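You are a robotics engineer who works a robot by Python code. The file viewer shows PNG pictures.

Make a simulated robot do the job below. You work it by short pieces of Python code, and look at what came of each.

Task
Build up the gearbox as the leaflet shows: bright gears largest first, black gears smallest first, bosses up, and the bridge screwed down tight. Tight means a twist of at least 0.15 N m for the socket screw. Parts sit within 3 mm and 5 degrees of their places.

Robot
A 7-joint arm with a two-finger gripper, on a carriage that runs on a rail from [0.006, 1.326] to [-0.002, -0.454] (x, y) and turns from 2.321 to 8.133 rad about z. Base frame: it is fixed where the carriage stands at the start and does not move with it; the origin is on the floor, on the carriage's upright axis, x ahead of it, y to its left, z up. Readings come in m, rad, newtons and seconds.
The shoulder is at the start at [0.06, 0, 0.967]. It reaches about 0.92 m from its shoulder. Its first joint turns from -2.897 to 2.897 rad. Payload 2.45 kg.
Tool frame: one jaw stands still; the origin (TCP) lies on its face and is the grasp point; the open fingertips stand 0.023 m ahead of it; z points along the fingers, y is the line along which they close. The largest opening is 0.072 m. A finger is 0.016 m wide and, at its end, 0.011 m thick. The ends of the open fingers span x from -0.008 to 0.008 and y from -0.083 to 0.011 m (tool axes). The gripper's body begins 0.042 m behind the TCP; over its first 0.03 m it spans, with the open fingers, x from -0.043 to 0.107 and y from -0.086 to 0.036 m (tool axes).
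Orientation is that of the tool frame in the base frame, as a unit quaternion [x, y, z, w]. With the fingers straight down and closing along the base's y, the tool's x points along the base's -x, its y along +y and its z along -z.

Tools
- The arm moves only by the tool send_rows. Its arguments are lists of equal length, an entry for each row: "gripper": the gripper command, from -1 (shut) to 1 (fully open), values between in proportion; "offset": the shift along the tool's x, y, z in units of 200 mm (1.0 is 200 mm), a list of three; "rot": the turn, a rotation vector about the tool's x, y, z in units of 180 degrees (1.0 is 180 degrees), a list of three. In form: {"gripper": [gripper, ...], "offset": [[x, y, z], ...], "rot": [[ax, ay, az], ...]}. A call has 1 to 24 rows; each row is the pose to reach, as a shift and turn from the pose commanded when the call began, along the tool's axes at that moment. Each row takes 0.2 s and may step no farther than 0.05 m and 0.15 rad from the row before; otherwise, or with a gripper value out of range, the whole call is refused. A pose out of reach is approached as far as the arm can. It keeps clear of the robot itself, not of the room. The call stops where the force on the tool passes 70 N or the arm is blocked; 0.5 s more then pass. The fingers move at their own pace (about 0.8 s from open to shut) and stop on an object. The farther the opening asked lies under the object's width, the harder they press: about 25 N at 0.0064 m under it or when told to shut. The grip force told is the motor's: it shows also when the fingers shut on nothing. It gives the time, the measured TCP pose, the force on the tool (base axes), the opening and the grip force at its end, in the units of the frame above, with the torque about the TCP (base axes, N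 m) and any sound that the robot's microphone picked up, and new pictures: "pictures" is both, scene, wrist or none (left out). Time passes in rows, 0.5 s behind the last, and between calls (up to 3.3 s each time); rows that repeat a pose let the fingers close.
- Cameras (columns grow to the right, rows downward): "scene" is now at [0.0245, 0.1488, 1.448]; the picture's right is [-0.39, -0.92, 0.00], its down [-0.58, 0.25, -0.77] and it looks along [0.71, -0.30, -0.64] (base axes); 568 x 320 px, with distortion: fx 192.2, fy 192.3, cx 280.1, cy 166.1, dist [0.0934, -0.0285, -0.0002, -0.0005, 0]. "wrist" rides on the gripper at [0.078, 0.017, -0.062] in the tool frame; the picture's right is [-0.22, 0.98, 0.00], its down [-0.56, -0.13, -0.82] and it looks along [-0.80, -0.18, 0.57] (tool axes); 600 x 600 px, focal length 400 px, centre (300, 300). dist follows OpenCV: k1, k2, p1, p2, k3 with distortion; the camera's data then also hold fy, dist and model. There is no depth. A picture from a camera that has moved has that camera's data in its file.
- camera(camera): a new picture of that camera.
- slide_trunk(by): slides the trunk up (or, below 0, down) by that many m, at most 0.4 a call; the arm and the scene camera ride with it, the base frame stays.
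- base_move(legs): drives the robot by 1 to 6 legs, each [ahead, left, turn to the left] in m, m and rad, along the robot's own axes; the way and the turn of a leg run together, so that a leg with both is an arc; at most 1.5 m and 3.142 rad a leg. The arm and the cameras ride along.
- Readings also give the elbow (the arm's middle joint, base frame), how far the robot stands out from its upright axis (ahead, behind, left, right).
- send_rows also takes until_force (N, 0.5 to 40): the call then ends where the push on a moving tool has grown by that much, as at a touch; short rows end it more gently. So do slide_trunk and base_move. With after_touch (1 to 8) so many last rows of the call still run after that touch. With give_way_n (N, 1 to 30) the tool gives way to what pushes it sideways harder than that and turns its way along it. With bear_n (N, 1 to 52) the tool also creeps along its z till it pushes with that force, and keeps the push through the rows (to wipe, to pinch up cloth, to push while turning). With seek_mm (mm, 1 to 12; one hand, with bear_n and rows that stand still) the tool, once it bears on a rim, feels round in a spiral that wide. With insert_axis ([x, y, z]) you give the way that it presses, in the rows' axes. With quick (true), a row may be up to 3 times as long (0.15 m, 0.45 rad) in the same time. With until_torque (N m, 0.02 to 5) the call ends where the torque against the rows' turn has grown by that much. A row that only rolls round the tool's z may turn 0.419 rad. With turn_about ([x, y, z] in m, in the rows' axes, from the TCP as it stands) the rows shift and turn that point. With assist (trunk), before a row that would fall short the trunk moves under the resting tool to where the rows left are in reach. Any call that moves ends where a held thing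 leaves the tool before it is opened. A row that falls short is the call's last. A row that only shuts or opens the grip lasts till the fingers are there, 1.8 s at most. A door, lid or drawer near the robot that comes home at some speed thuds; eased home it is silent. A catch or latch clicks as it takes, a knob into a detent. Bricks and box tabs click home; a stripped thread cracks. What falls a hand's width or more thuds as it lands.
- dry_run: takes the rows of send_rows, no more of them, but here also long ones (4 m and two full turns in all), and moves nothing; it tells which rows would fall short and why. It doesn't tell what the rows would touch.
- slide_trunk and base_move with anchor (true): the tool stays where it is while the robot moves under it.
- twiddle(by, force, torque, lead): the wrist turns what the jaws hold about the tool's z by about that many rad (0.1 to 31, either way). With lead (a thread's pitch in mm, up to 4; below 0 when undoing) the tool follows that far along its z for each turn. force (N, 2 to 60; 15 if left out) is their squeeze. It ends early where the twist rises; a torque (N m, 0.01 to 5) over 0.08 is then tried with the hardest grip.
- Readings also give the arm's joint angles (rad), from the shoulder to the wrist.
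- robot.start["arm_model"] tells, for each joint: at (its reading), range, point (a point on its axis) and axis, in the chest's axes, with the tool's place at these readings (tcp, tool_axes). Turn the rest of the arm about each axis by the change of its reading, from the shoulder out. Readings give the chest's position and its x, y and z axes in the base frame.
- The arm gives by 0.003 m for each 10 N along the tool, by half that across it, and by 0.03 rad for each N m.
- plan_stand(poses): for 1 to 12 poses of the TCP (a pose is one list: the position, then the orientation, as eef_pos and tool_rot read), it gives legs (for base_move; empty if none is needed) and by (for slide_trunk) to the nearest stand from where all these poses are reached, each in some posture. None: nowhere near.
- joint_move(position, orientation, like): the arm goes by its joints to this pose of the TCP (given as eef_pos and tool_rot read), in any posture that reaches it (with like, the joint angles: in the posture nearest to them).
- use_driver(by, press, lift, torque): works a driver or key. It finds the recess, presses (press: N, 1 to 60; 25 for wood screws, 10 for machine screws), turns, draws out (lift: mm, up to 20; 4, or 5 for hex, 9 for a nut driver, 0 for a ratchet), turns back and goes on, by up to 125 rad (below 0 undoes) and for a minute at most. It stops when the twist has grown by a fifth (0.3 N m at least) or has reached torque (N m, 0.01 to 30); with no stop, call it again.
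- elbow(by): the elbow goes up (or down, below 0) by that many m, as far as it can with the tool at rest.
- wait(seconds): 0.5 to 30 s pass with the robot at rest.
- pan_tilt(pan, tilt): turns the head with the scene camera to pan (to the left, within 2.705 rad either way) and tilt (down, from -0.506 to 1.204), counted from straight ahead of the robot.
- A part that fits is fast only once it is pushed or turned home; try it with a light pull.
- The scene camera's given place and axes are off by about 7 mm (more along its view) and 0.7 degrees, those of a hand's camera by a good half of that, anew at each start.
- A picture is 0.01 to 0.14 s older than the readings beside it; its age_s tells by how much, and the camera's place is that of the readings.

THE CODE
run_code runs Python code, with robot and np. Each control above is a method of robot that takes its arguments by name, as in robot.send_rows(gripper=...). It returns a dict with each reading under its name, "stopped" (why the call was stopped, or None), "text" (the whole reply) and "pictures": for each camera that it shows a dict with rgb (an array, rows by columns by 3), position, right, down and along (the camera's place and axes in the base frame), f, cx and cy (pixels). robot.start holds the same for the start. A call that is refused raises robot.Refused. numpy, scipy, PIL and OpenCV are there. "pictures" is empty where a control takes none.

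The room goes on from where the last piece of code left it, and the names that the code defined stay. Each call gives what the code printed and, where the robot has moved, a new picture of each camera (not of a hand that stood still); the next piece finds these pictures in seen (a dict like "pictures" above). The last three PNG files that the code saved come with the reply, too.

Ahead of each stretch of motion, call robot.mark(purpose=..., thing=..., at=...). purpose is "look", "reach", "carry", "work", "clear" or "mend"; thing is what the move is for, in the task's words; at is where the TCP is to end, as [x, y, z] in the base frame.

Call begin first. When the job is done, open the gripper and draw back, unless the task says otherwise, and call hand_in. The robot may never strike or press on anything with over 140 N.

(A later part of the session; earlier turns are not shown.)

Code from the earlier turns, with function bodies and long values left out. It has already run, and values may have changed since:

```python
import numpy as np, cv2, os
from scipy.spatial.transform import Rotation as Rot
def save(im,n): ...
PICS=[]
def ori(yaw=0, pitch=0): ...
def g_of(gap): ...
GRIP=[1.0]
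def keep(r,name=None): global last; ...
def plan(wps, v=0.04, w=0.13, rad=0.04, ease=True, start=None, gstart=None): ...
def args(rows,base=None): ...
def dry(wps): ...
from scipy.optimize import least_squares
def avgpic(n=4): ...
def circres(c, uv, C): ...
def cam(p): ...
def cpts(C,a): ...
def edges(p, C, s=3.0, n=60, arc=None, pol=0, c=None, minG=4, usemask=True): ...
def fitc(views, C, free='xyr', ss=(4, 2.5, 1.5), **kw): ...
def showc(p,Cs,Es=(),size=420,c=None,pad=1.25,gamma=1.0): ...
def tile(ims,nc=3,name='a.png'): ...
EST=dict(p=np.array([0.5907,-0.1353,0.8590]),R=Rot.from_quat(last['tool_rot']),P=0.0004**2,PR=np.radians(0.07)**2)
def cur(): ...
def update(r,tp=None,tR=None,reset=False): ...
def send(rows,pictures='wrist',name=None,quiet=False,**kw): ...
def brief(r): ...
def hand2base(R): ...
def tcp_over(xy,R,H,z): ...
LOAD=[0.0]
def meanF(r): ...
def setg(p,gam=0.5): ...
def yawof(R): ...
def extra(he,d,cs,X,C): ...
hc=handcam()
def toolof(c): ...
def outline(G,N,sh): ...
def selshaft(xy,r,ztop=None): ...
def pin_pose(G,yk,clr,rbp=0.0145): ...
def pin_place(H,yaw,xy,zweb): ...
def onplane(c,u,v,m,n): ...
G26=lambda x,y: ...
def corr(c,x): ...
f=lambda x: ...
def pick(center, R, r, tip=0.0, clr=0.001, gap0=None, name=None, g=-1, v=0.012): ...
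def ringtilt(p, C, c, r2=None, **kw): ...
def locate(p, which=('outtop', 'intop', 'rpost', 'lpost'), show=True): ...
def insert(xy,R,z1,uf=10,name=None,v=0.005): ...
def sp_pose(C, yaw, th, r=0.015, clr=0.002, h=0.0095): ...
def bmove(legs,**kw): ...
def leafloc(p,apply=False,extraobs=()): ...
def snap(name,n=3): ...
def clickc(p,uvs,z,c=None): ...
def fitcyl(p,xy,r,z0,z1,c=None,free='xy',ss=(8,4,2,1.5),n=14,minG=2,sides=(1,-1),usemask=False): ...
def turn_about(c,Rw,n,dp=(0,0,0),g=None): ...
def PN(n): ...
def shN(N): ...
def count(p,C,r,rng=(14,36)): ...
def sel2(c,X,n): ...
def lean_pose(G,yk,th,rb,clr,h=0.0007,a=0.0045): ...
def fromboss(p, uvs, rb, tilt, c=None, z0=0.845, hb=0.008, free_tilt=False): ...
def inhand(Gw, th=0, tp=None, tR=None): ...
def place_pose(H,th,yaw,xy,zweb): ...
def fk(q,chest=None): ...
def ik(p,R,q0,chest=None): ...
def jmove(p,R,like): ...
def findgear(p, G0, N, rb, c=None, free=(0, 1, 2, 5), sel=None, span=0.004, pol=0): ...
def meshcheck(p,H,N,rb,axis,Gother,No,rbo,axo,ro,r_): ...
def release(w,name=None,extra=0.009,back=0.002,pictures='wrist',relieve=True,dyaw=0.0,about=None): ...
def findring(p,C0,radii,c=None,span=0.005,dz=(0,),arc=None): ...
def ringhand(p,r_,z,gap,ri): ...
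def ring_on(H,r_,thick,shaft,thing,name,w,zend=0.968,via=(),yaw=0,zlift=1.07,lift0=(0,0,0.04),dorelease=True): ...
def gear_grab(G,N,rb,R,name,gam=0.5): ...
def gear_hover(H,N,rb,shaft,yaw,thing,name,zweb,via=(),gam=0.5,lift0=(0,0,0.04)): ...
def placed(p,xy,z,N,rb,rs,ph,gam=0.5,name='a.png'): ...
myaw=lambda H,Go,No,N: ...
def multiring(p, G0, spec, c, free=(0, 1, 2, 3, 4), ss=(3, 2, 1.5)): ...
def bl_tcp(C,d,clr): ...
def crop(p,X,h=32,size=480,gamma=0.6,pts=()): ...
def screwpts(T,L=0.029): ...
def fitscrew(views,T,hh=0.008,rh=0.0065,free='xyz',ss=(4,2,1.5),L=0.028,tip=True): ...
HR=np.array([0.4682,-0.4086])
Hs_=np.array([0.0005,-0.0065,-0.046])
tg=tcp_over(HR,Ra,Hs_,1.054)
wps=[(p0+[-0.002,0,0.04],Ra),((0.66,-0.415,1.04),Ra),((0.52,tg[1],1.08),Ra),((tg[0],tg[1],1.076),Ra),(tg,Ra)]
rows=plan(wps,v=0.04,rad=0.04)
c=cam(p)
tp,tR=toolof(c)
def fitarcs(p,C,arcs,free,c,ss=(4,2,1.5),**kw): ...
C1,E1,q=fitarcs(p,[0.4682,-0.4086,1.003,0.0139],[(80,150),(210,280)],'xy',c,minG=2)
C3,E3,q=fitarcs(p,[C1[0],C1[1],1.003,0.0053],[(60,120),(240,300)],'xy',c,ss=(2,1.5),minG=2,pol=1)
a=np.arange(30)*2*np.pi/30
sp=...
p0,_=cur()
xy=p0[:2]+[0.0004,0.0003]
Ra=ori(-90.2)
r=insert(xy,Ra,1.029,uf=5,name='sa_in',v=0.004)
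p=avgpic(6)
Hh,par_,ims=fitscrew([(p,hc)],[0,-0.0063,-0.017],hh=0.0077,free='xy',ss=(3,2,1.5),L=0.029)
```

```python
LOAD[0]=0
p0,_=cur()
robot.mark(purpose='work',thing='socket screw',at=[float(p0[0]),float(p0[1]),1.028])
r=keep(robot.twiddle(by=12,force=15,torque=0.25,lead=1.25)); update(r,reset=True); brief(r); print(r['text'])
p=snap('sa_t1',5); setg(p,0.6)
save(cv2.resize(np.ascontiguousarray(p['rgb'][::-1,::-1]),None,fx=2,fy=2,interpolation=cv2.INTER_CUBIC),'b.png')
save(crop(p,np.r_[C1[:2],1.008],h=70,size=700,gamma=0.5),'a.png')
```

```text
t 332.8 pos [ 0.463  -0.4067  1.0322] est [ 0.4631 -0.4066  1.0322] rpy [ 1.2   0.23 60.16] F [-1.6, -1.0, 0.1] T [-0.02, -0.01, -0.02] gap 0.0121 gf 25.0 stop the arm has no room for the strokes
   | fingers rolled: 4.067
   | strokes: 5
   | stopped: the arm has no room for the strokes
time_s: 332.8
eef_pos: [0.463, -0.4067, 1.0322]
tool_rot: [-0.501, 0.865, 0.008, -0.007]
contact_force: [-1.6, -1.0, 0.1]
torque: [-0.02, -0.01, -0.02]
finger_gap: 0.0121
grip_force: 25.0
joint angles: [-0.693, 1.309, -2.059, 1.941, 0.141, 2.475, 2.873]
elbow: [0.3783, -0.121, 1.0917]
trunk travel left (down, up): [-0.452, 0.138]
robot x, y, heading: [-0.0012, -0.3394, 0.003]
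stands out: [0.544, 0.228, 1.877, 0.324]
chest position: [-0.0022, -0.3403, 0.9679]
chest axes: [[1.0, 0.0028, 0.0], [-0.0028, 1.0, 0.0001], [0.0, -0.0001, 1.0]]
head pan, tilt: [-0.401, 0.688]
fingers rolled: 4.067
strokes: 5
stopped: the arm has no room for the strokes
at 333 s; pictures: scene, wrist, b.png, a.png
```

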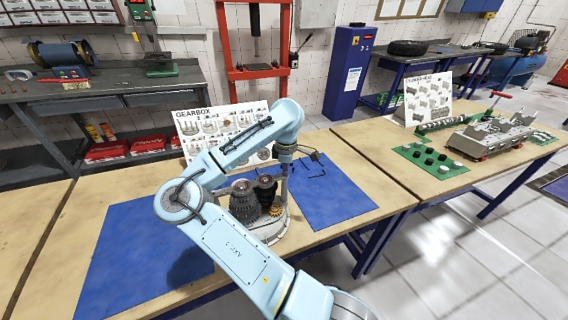

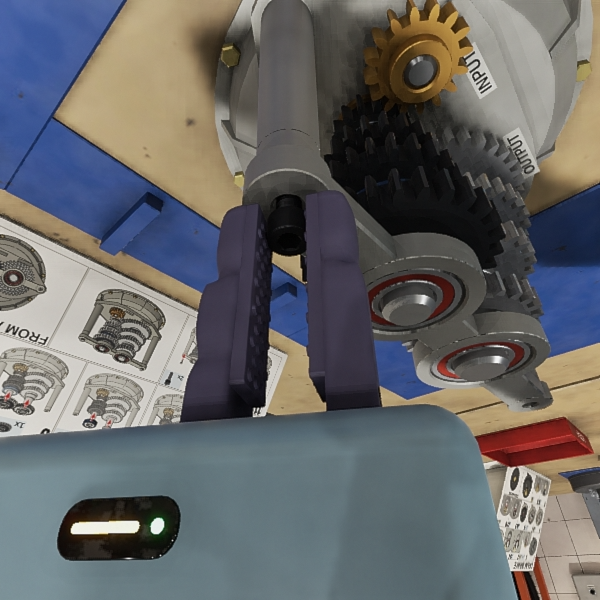

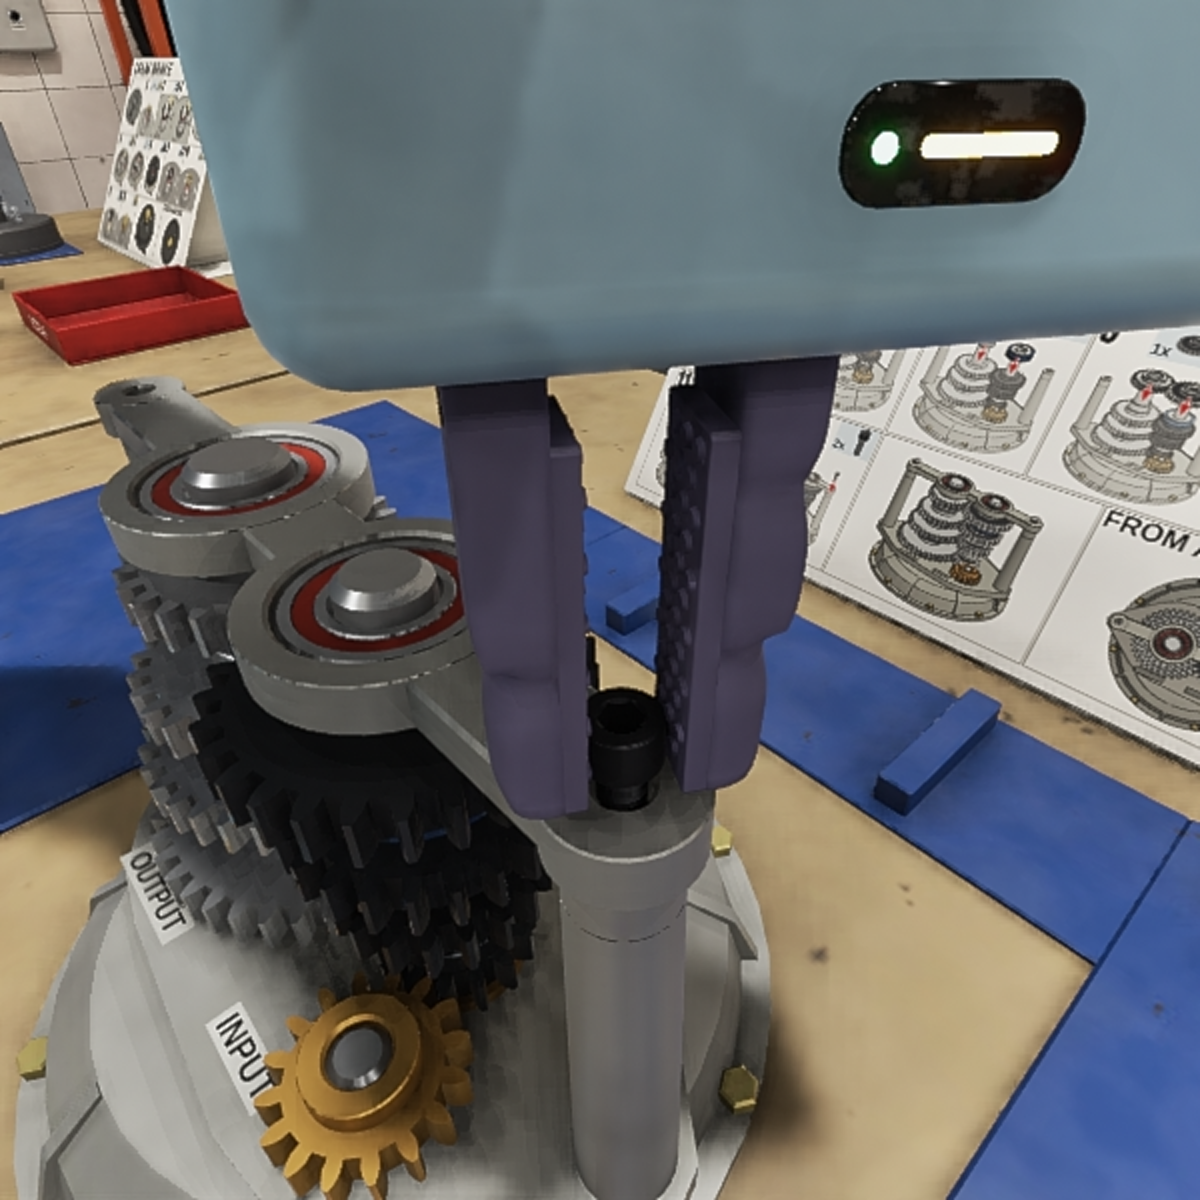

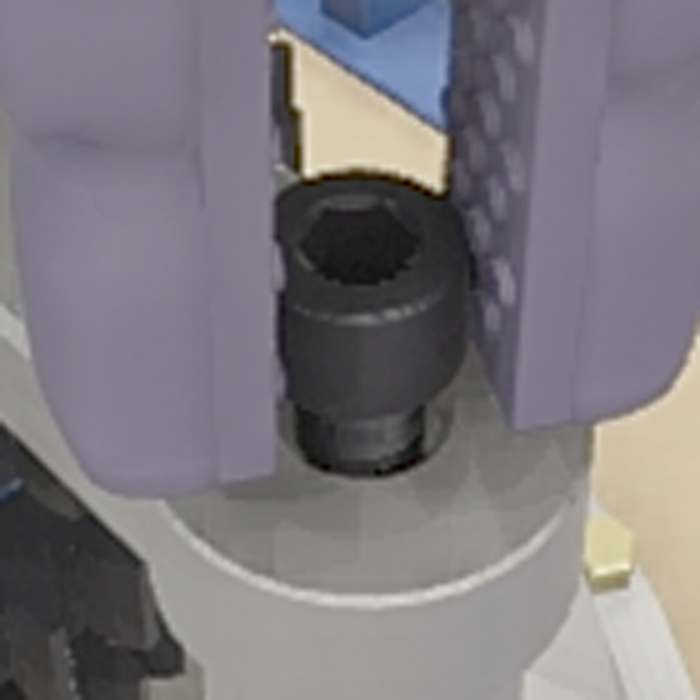

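```python
def headheight(p,xy0,z0,arcs_end,show=True,zb=1.003):
    c=cam(p)
    Ce,Ee,q=fitarcs(p,[xy0[0],xy0[1],zb,0.0137],arcs_end,'xy',c,minG=1.5); 
    T,par,ims=fitscrew([(p,c)],[Ce[0],Ce[1],z0],hh=0.0077,free='z',ss=(4,2,1.5))
    print('end',Ce,q,'head top over bridge %.2f mm'%((T[2]-zb)*1000))
    return Ce,T,showc(p,[Ce,np.r_[T,0.0065],np.r_[T-[0,0,0.0077],0.0065],[Ce[0],Ce[1],zb,0.0053]],[Ee],size=700,gamma=0.45)
o1=headheight(PN('sa_in'),C1,1.0156,[(-50,50)])
o2=headheight(PN('sa_t1'),C1,1.016,[(-50,50)])
tile([o1[2],o2[2]],2,'a.png')
am=robot.start['arm_model']; print(am)
```

```text
[ 0.4687 -0.4088  1.0162] {'h': 0.0077, 'r': 0.0065} 25 0.37
end [ 0.4687 -0.4088  1.003   0.0137] (20, 0.16) head top over bridge 13.18 mm
[ 0.4684 -0.4092  1.0169] {'h': 0.0077, 'r': 0.0065} 26 0.45
end [ 0.4684 -0.4092  1.003   0.0137] (20, 0.07) head top over bridge 13.92 mm
{'at': [1.18962, 0.21712, -0.03211, 1.55282, -0.48468, 1.64043, -1.71409], 'range': [[-2.86234, 2.86234], [-1.46608, 2.05949], [-2.56563, 2.56563], [0.03491, 2.56563], [-2.86234, 2.86234], [-2.86234, 2.86234], [-3.00197, 3.00197]], 'point': [[0.06, 0.0, -0.1684], [0.06, 0.0, 0.0], [0.0698, -0.0243, 0.1189], [0.1053, -0.1163, 0.3881], [0.1429, -0.2189, 0.4051], [0.2166, -0.4219, 0.3616], [0.2167, -0.4219, 0.2916]], 'axis': [[0.0, 0.0, -1.0], [0.9282, 0.3721, 0.0], [0.0801, -0.1999, 0.9765], [0.9394, 0.3428, -0.0069], [0.3348, -0.9213, -0.1976], [0.8573, -0.1242, -0.4996], [0.0006, -0.0001, -1.0]], 'slides': [False, False, False, False, False, False, False], 'tcp': [0.2167, -0.4219, 0.18], 'tool_axes': [[-1.0, 0.0006, -0.0006], [0.0006, 1.0, -0.0001], [0.0006, -0.0001, -1.0]]}
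at 333 s; pictures: a.png
```

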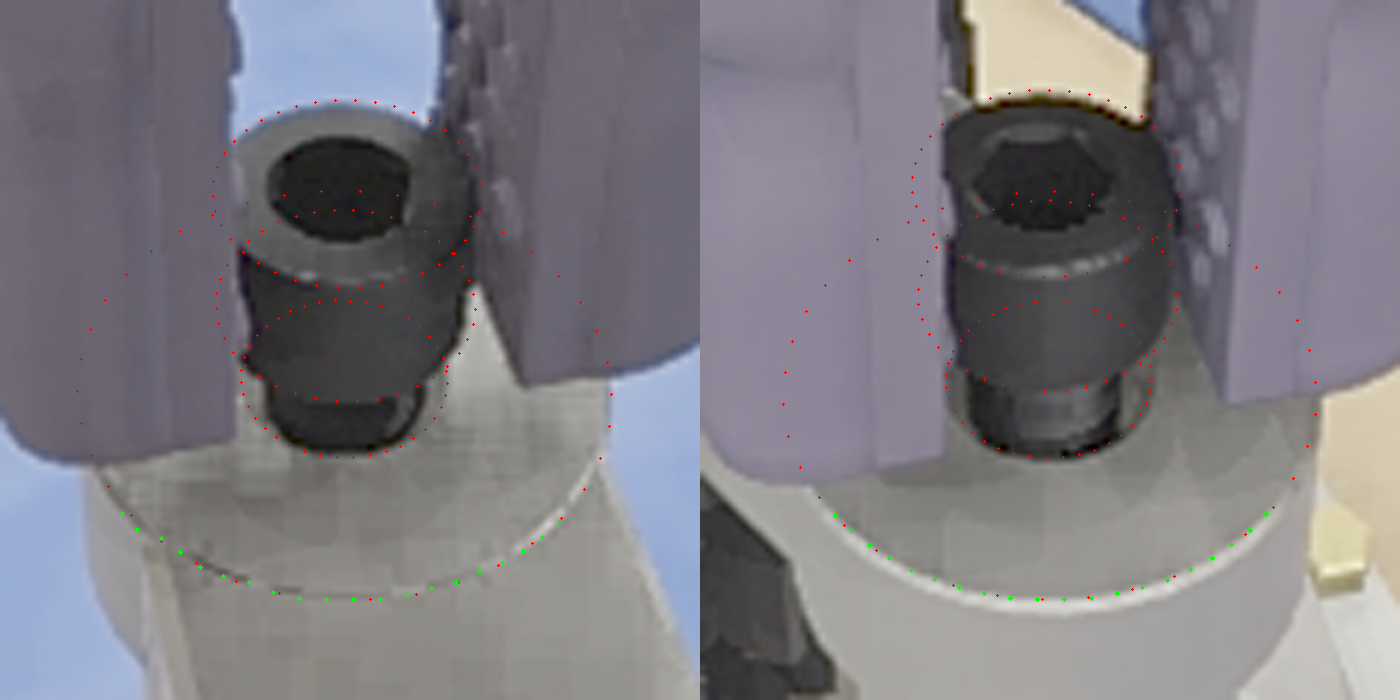

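```python
S=np.array([0.4686,-0.4091])
p0,Rc=cur(); GRIP[0]=-1
robot.mark(purpose='mend',thing='socket screw',at=[0.462,-0.401,1.05])
g1=g_of(0.022)
pa=p0+Rc.apply([0,0.004,0]); pb=pa+[0,0,0.017]
rows=[(p0+Rc.apply([0,0.001,0]),Rc,g1),(pa,Rc,g1),(pa+[0,0,0.008],Rc,g1),(pb,Rc,g1)]
ctr=pb+Rc.apply([0,-0.0103,0])
for th in np.cumsum([0.25,0.4,0.4,0.4,0.4,0.4,0.4,0.3]):
    Rn=Rc*Rot.from_rotvec([0,0,-th]); rows.append((ctr+Rn.apply([0,0.0103,0]),Rn,g1))
print(robot.dry_run(**args(rows))['text'])
try:
    r=send(rows,name='sa_back'); print(r['joint angles'],r['elbow'],r["joints allow a turn about the tool's z of"])
except robot.Refused as e: print('refused',e)
```

```text
every row is in reach
refused row 5 steps farther than a row can; nothing moved
at 333 s; pictures: scene, wrist
```

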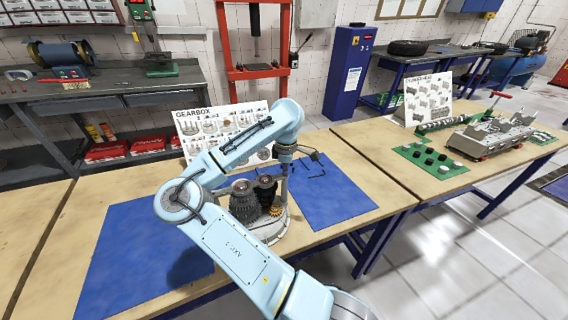

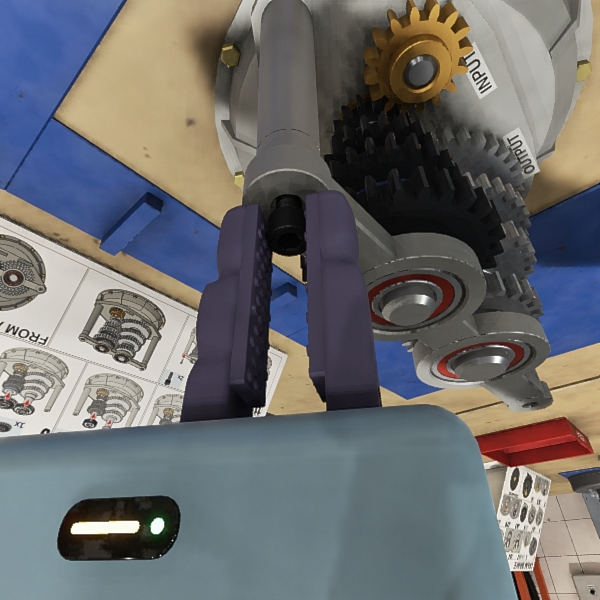

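```python
def sendabout(rows,c,pictures='wrist',name=None,quiet=False,**kw):
    p0,Rr=cur(); c=np.array(c,float)
    a=dict(gripper=[float(g) for _,_,g in rows],offset=[(Rr.inv().apply(p+R.apply(c)-p0-Rr.apply(c))/0.2).round(7).tolist() for p,R,_ in rows],rot=[((Rr.inv()*R).as_rotvec()/np.pi).round(8).tolist() for _,R,_ in rows],turn_about=c.tolist())
    if pictures: a['pictures']=pictures
    n0=len(PICS); r=keep(robot.send_rows(**a,**kw),name); GRIP[0]=rows[-1][2]
    update(r,rows[-1][0],rows[-1][1],reset=any(k in kw for k in('bear_n','give_way_n','seek_mm')))
    for p in PICS[n0:]: p['tp_raw']=p['tp']; p['tp']=EST['true'].copy(); p['tq']=EST['R'].as_quat()
    if not quiet: brief(r)
    return r
try:
    r=sendabout(rows,[0,-0.0103,0],name='sa_back'); print(r['joint angles'],r['elbow'],r["joints allow a turn about the tool's z of"])
except robot.Refused as e: print('refused',e)
```

```text
refused row 5 steps farther than a row can; nothing moved
at 333 s; pictures: scene, wrist
```

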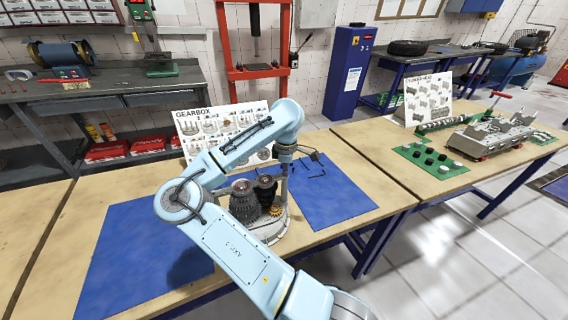

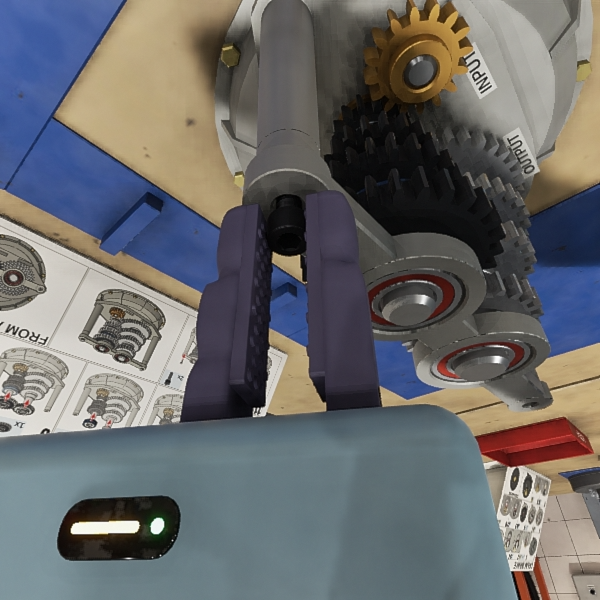

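```python
p0,Rc=cur()
rows=[(p0+Rc.apply([0,0.001,0]),Rc,g1),(pa,Rc,g1),(pa+[0,0,0.009],Rc,g1),(pb,Rc,g1)]
for th in np.cumsum([0.25,0.4,0.4,0.4,0.4,0.4,0.4,0.3]):
    rows.append((pb,Rc*Rot.from_rotvec([0,0,-th]),g1))
try:
    r=send(rows,name='sa_back'); print(r['joint angles'],r['elbow'],r["joints allow a turn about the tool's z of"])
    p=avgpic(5)
    save(crop(p,np.r_[S,1.008],h=70,size=700,gamma=0.5),'a.png')
except robot.Refused as e: print('refused',e)
```

```text
t 335.7 pos [ 0.4584 -0.4039  1.0494] est [ 0.4587 -0.4045  1.0494] rpy [  -1.02   -0.29 -130.3 ] F [-0.6, 1.0, -0.5] T [-0.01, 0.02, -0.02] gap 0.0218 gf 0.1 stop None
[-0.887, 0.567, -1.484, 1.922, 0.166, 1.48, 1.044] [0.2274, -0.196, 1.31] [3.491, -4.712]
at 336 s; pictures: scene, wrist, a.png
```

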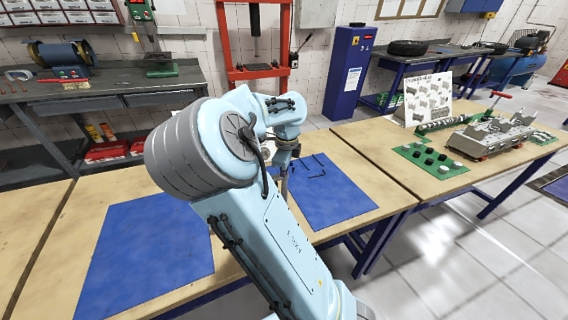

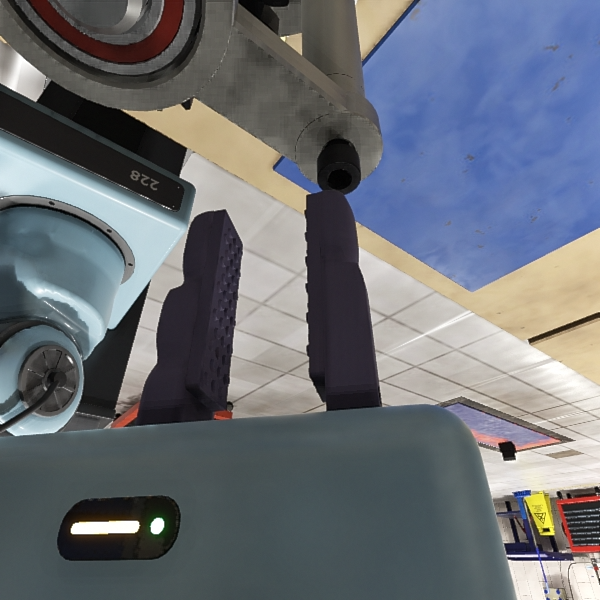

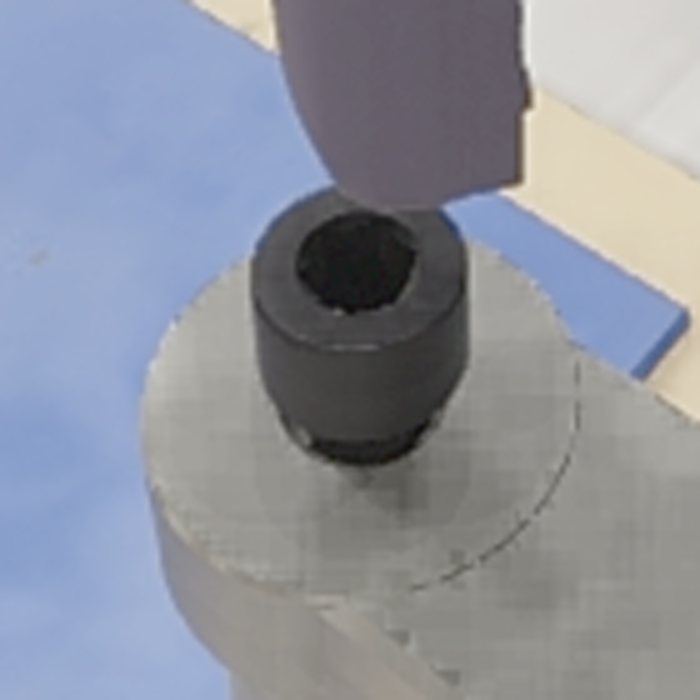

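```python
p=PN('sa_back'); setg(p,0.6); c=cam(p)
Ce,Ee,q=fitarcs(p,[S[0],S[1],1.003,0.0139],[(60,140),(235,300)],'xy',c,minG=1.5); print(Ce,q)
T,par,ims=fitscrew([(p,c)],[Ce[0],Ce[1],1.016],hh=0.0077,free='z')
T2,par,ims2=fitscrew([(p,c)],T,hh=0.0077,free='xyz')
tile([showc(p,[Ce,np.r_[T,0.0065],np.r_[T-[0,0,0.0077],0.0065],[Ce[0],Ce[1],1.003,0.0053]],[Ee],size=700,gamma=0.45),cv2.resize(ims2[0],(700,700))],2,'a.png')
def spose(yaw,z,off=0.0,S_=None,r=0.0063):
    S_=S if S_ is None else S_; R=ori(yaw); return np.r_[S_[:2],z]+R.apply([0,r+off,0]),R
ws=[spose(y_,1.049,0.004) for y_ in(-90,-45,0,45)]+[spose(y_,1.032) for y_ in(45,0,-45,-90,-135)]
dry(ws)
```

```text
[ 0.468  -0.4086  1.003   0.0139] (29, 0.2)
[ 0.468  -0.4086  1.0152] {'h': 0.0077, 'r': 0.0065} 30 0.82
[ 0.468  -0.4081  1.0159] {'h': 0.0077, 'r': 0.0065} 29 0.07
every row is in reach
at 336 s; pictures: scene, wrist, a.png
```

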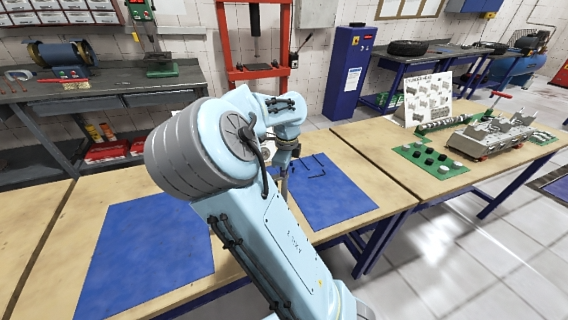

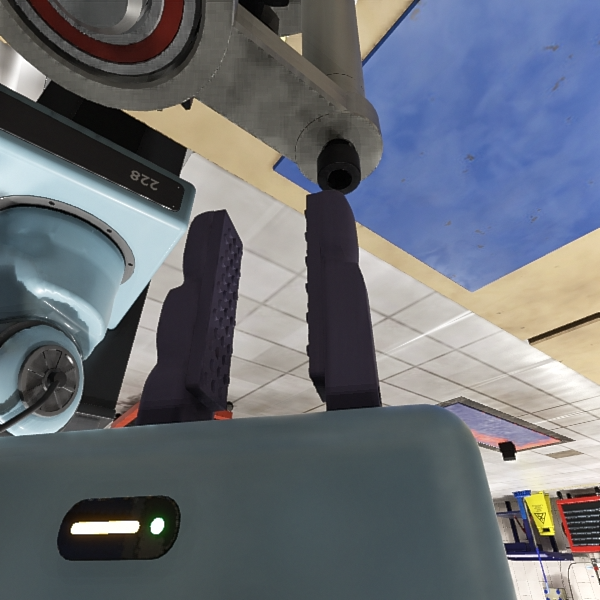

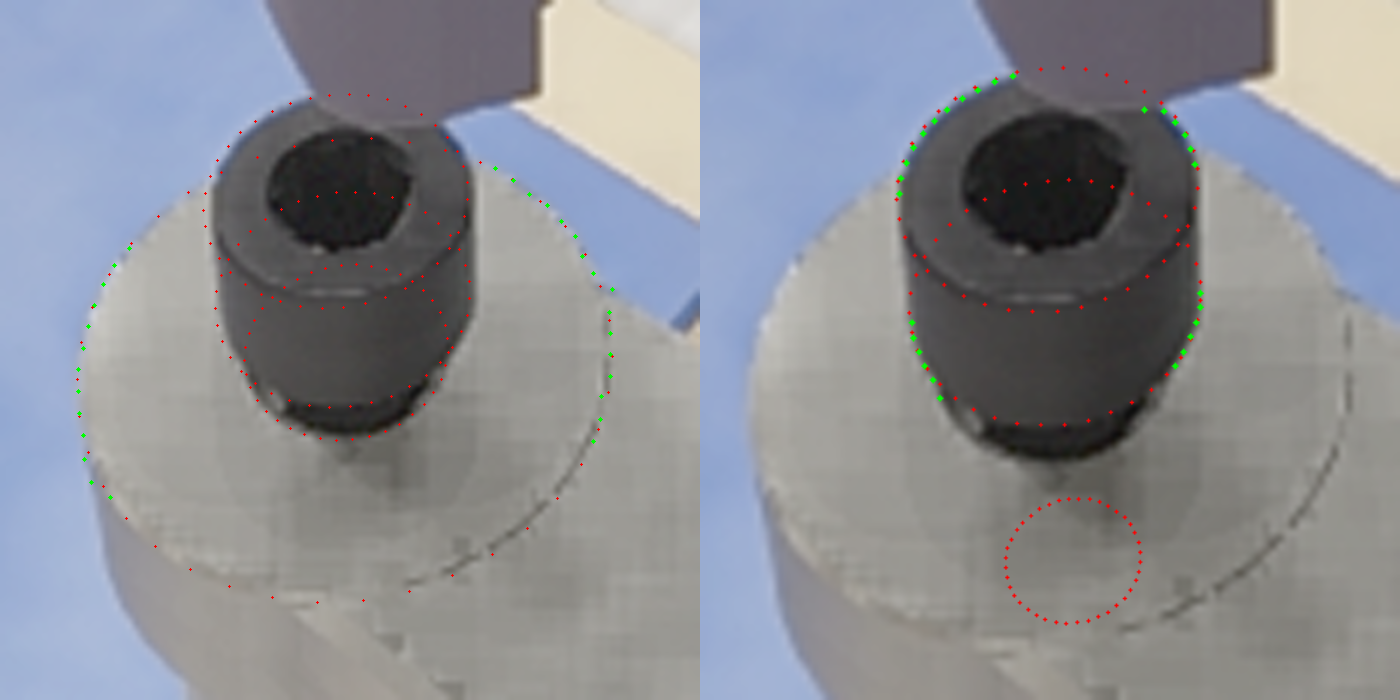

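```python
S=np.array([0.4682,-0.4087])
p0,Rc=cur(); y0=np.degrees(yawof(Rc)); print(y0)
n=11; u=np.cumsum([0.5]+[1]*(n-3)+[0.8,0.4]); u/=u[-1]
rows=[]
for k,u_ in enumerate(u):
    P,R=spose(y0+(45-y0)*u_,1.049,0.0035); w_=min(1,u_*1.8)
    rows.append((p0*(1-w_)+P*w_,R,g_of(0.021)))
for z_,o_ in((1.045,0.003),(1.038,0.0025),(1.033,0.002),(1.033,0.002)):
    P,R=spose(45,z_,o_); rows.append((P,R,g_of(0.020)))
robot.mark(purpose='reach',thing='socket screw',at=[float(v) for v in rows[-1][0]])
r=send(rows,name='sa_s1',quick=True); print(r['joint angles'],r['elbow'],r["joints allow a turn about the tool's z of"])
p=avgpic(5); setg(p,0.6); c=cam(p)
Ce,Ee,q=fitarcs(p,[S[0],S[1],1.003,0.0137],[(-50,50)],'xy',c,minG=1.5); print(Ce,q)
T,par,ims=fitscrew([(p,c)],[S[0],S[1],1.0155],hh=0.0077,free='xy')
tile([showc(p,[Ce,np.r_[T,0.0065],np.r_[T-[0,0,0.0077],0.0065],[Ce[0],Ce[1],1.003,0.0053]],[Ee],size=700,gamma=0.45),cv2.resize(ims[0],(700,700))],2,'a.png')
```

```text
-130.3344882398494
t 339.1 pos [ 0.4629 -0.4006  1.0331] est [ 0.4624 -0.4013  1.0328] rpy [ 0.02  0.36 44.56] F [0.1, 0.6, 0.3] T [-0.01, -0.01, 0.0] gap 0.0204 gf 0.2 stop None
[-0.386, 0.237, -0.635, 1.953, -0.162, 1.182, -1.421] [0.1833, -0.3155, 1.354] [6.283, -1.745]
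[ 0.4675 -0.4084  1.003   0.0137] (20, 0.12)
[ 0.4685 -0.4074  1.0155] {'h': 0.0077, 'r': 0.0065} 35 0.1
at 339 s; pictures: scene, wrist, a.png
```

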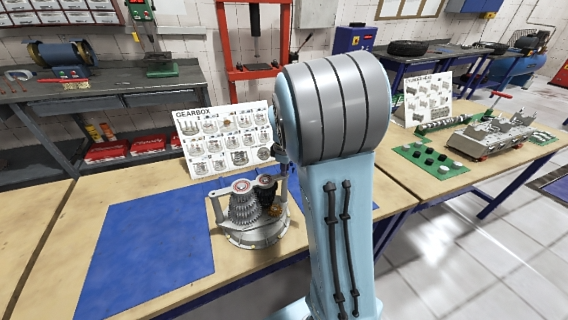

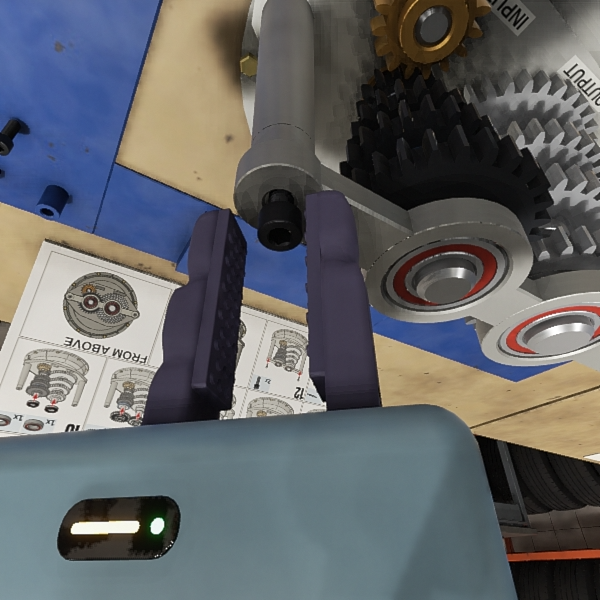

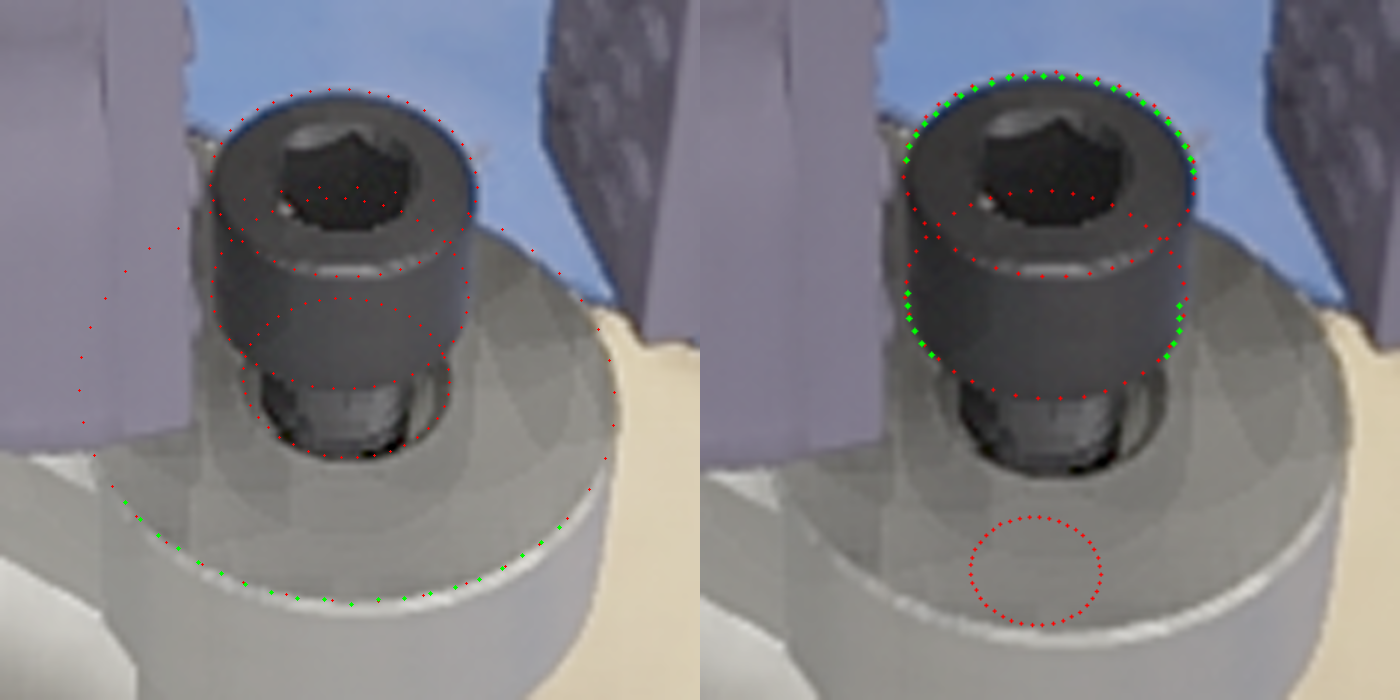

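```python
S=np.array([0.4679,-0.4083])
def close_on(yaw,z):
    P,R=spose(yaw,z); return send([(P,R,GRIP[0]),(P,R,-1)],pictures=None)
def stroke(y0,y1,z,lead=0.0,name=None,step=0.146,**kw):
    n=int(np.ceil(np.radians(abs(y1-y0))/step)); rows=[]
    for k in range(1,n+1):
        y_=y0+(y1-y0)*k/n; P,R=spose(y_,z-lead*abs(y_-y0)/360); rows.append((P,R,-1))
    if len(rows)<=22: rows+=[rows[-1]]*2
    p0,Rc=cur()
    return send(rows,name=name,**kw)
robot.mark(purpose='work',thing='socket screw',at=[float(S[0]),float(S[1]),1.028])
z=cur()[0][2]
r=close_on(45,z)
r=stroke(45,-130,z,name='sa_s1e',bear_n=5); print(r['text'])
p=avgpic(5); setg(p,0.6)
o=headheight(p,S,1.0155,[(-50,50)]); save(o[2],'a.png')
```

```text
t 340.0 pos [ 0.4627 -0.4028  1.0327] est [ 0.4632 -0.4035  1.0327] rpy [ 0.27 -0.24 45.03] F [-0.5, 1.3, -0.2] T [0.03, 0.04, -0.03] gap 0.0117 gf 24.7 stop None
t 344.8 pos [ 0.4726 -0.412   1.031 ] est [ 0.473  -0.4126  1.0299] rpy [  -0.21    0.1  -129.84] F [-2.4, 2.5, 4.7] T [0.1, 0.04, -0.03] gap 0.0117 gf 25.0 stop None
   | mean force: [-2.57, 4.01, 5.47]
time_s: 344.8
eef_pos: [0.4726, -0.412, 1.031]
tool_rot: [0.906, 0.424, 0.0, -0.002]
contact_force: [-2.4, 2.5, 4.7]
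mean force: [-2.57, 4.01, 5.47]
torque: [0.1, 0.04, -0.03]
finger_gap: 0.0117
grip_force: 25.0
joint angles: [-0.787, 0.525, -1.328, 1.918, 0.18, 1.363, 1.124]
elbow: [0.2336, -0.2168, 1.3141]
joints allow a turn about the tool's z of: [3.491, -4.712]
trunk travel left (down, up): [-0.452, 0.138]
robot x, y, heading: [-0.0012, -0.3393, 0.003]
stands out: [0.566, 0.228, 1.877, 0.324]
chest position: [-0.0026, -0.3399, 0.9682]
chest axes: [[1.0, 0.0029, 0.0004], [-0.0029, 1.0, -0.0003], [-0.0004, 0.0003, 1.0]]
head pan, tilt: [-0.401, 0.688]
[ 0.4678 -0.4086  1.0148] {'h': 0.0077, 'r': 0.0065} 27 0.98
end [ 0.4678 -0.4086  1.003   0.0137] (20, 0.2) head top over bridge 11.83 mm
at 345 s; pictures: scene, wrist, a.png
```

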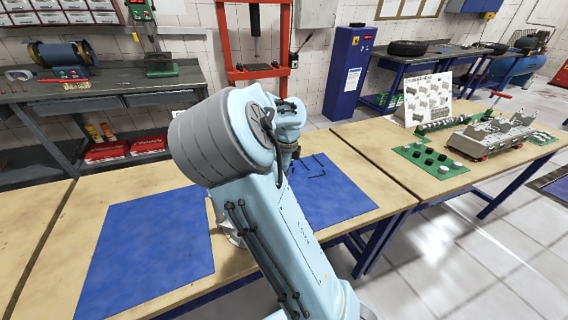

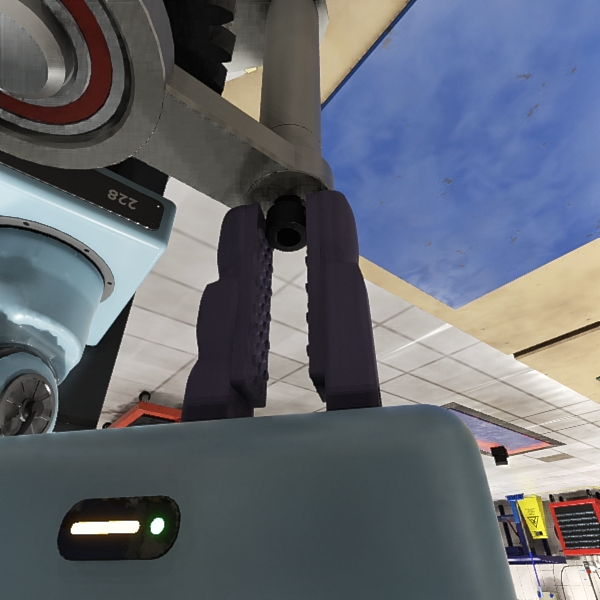

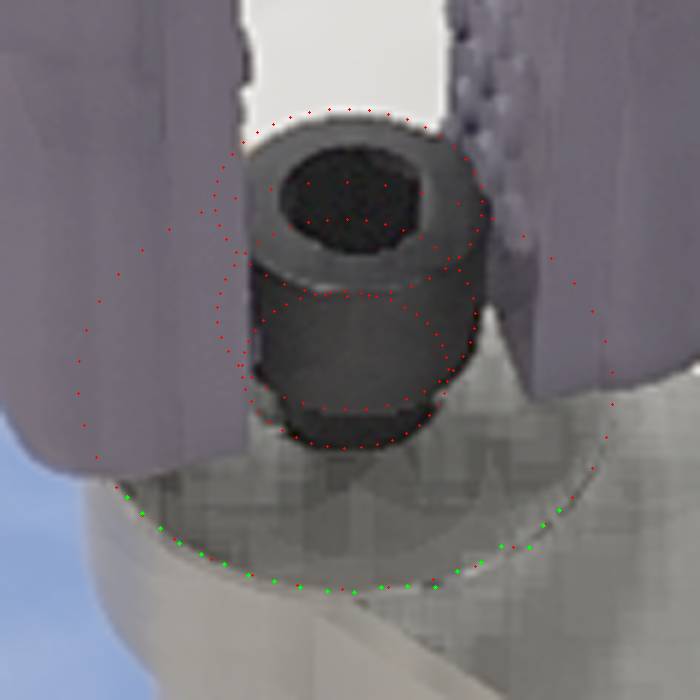

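```python
def backstroke(y0,y1,z,name=None,close=True,pictures=None):
    p0,Rc=cur(); go_=g_of(0.021); rows=[(p0,Rc,go_)]
    P,R=spose(y0,z,0.004); rows.append((P,R,go_))
    n=max(3,int(np.ceil(np.radians(abs(y1-y0))/0.38+1.3))); u=np.cumsum([0.55]+[1]*(n-3)+[0.8,0.35]); u/=u[-1]
    for k,u_ in enumerate(u):
        P,R=spose(y0+(y1-y0)*u_,z,0.004 if k<n-1 else 0.003); rows.append((P,R,go_))
    P,R=spose(y1,z,0.0); rows+=[(P,R,go_)]
    if close: rows+=[(P,R,go_),(P,R,-1)]
    return send(rows,quick=True,name=name,pictures=pictures)
S=np.array([0.4678,-0.4081])
r=backstroke(-130,45,1.0330,name='sa_s2',pictures='wrist'); p=avgpic(4); setg(p,0.6)
o1=headheight(p,S,1.0155,[(-50,50)])
r=stroke(45,-130,1.0330,name='sa_s2e',bear_n=4); print(r['joint angles'])
p=avgpic(5); setg(p,0.6)
o=headheight(p,S,1.0145,[(-50,50)]); tile([o1[2],o[2]],2,'a.png')
```

```text
t 349.0 pos [ 0.4628 -0.4043  1.0321] est [ 0.4632 -0.4048  1.0328] rpy [-0.06  0.15 44.92] F [-3.0, 1.3, -0.8] T [0.04, 0.06, -0.01] gap 0.0117 gf 24.8 stop None
   | mean force: [-2.14, 1.76, -0.23]
[ 0.4675 -0.4091  1.0162] {'h': 0.0077, 'r': 0.0065} 29 0.74
end [ 0.4675 -0.4091  1.003   0.0137] (20, 0.13) head top over bridge 13.17 mm
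t 353.8 pos [ 0.4735 -0.4115  1.0323] est [ 0.4734 -0.4125  1.0317] rpy [   0.09    0.46 -130.2 ] F [-2.4, 2.7, 2.4] T [0.07, 0.05, 0.02] gap 0.0117 gf 25.3 stop None
   | mean force: [-1.36, 3.35, 3.29]
[-0.712, 0.417, -1.157, 1.92, 0.086, 1.276, 1.297]
[ 0.4675 -0.4092  1.0145] {'h': 0.0077, 'r': 0.0065} 27 0.19
end [ 0.4675 -0.4092  1.003   0.0137] (20, 0.42) head top over bridge 11.53 mm
at 354 s; pictures: scene, wrist, a.png
```

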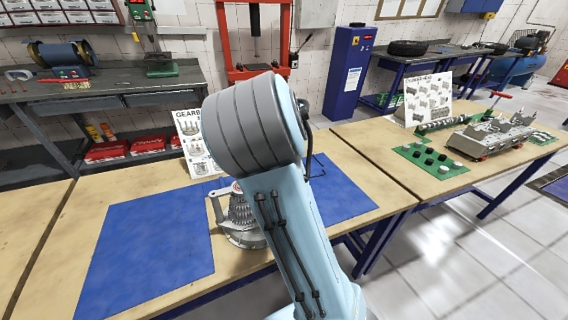

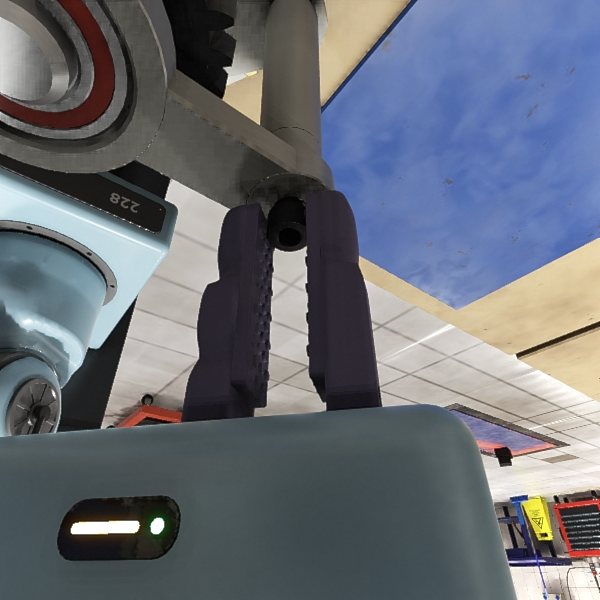

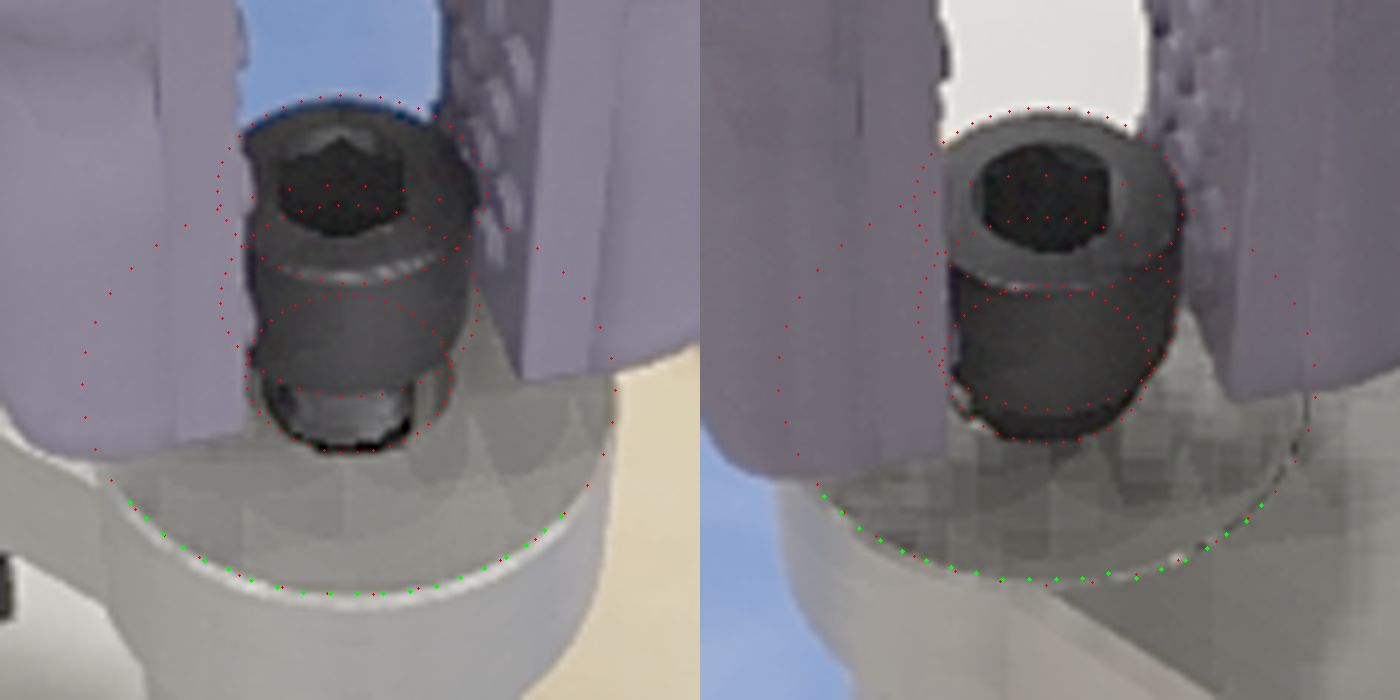

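```python
def fstroke(y0,y1,z,lead=0.00125,name=None,**kw):
    n=int(np.ceil(np.radians(abs(y1-y0))/0.32+1.3)); u=np.cumsum([0.55]+[1]*(n-3)+[0.8,0.35]); u/=u[-1]; rows=[]
    for u_ in u:
        P,R=spose(y0+(y1-y0)*u_,z-lead*abs(y1-y0)*u_/360); rows.append((P,R,-1))
    return send(rows,name=name,quick=True,**kw)
def screwtorque(r):
    R=Rot.from_quat(r['tool_rot']); d=R.apply([0,-0.0063,0.02]); T=np.array(r['torque'])-np.cross(d,meanF(r)); return round(float(T[2]),3)
S=np.array([0.4675,-0.4078]); top=1.0151; ims=[]
for k in range(3,7):
    z=top+0.0178
    r=backstroke(np.degrees(yawof(cur()[1])),45,z)
    if r['stopped'] or not 0.011<r['finger_gap']<0.0135: break
    r=fstroke(45,-130,z,name='sa_s%de'%k,until_torque=0.14); print('twist',screwtorque(r),r['joint angles'])
    p=avgpic(4); setg(p,0.6)
    o=headheight(p,S,top-0.001,[(-50,50)]); ims.append(cv2.resize(o[2],(500,500)))
    if r['stopped']: break
    top-=0.00058
tile(ims,2,'a.png')
```

```text
t 357.9 pos [ 0.4631 -0.4035  1.0314] est [ 0.463  -0.4034  1.0315] rpy [-0.38  0.28 45.28] F [2.8, -2.9, -0.3] T [-0.03, -0.03, 0.0] gap 0.0115 gf 24.4 stop None
   | mean force: [1.67, -1.28, 0.44]
t 360.4 pos [ 0.4725 -0.4115  1.0298] est [ 0.472  -0.4123  1.0306] rpy [   0.05    0.1  -130.71] F [2.9, 0.3, -0.6] T [0.03, -0.04, 0.01] gap 0.0115 gf 25.1 stop None
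twist 0.023 [-0.7, 0.403, -1.129, 1.922, 0.066, 1.265, 1.328]
[ 0.4675 -0.4087  1.0135] {'h': 0.0077, 'r': 0.0065} 27 0.14
end [ 0.4675 -0.4087  1.003   0.0137] (20, 0.3) head top over bridge 10.55 mm
t 364.1 pos [ 0.4646 -0.4039  1.035 ] est [ 0.4644 -0.4037  1.035 ] rpy [ 0.11 -0.04 45.43] F [3.6, -1.8, 0.6] T [-0.02, -0.04, -0.04] gap 0.011 gf 25.1 stop None
   | mean force: [2.2, -1.34, 0.44]
at 364 s; pictures: scene, wrist, a.png
```

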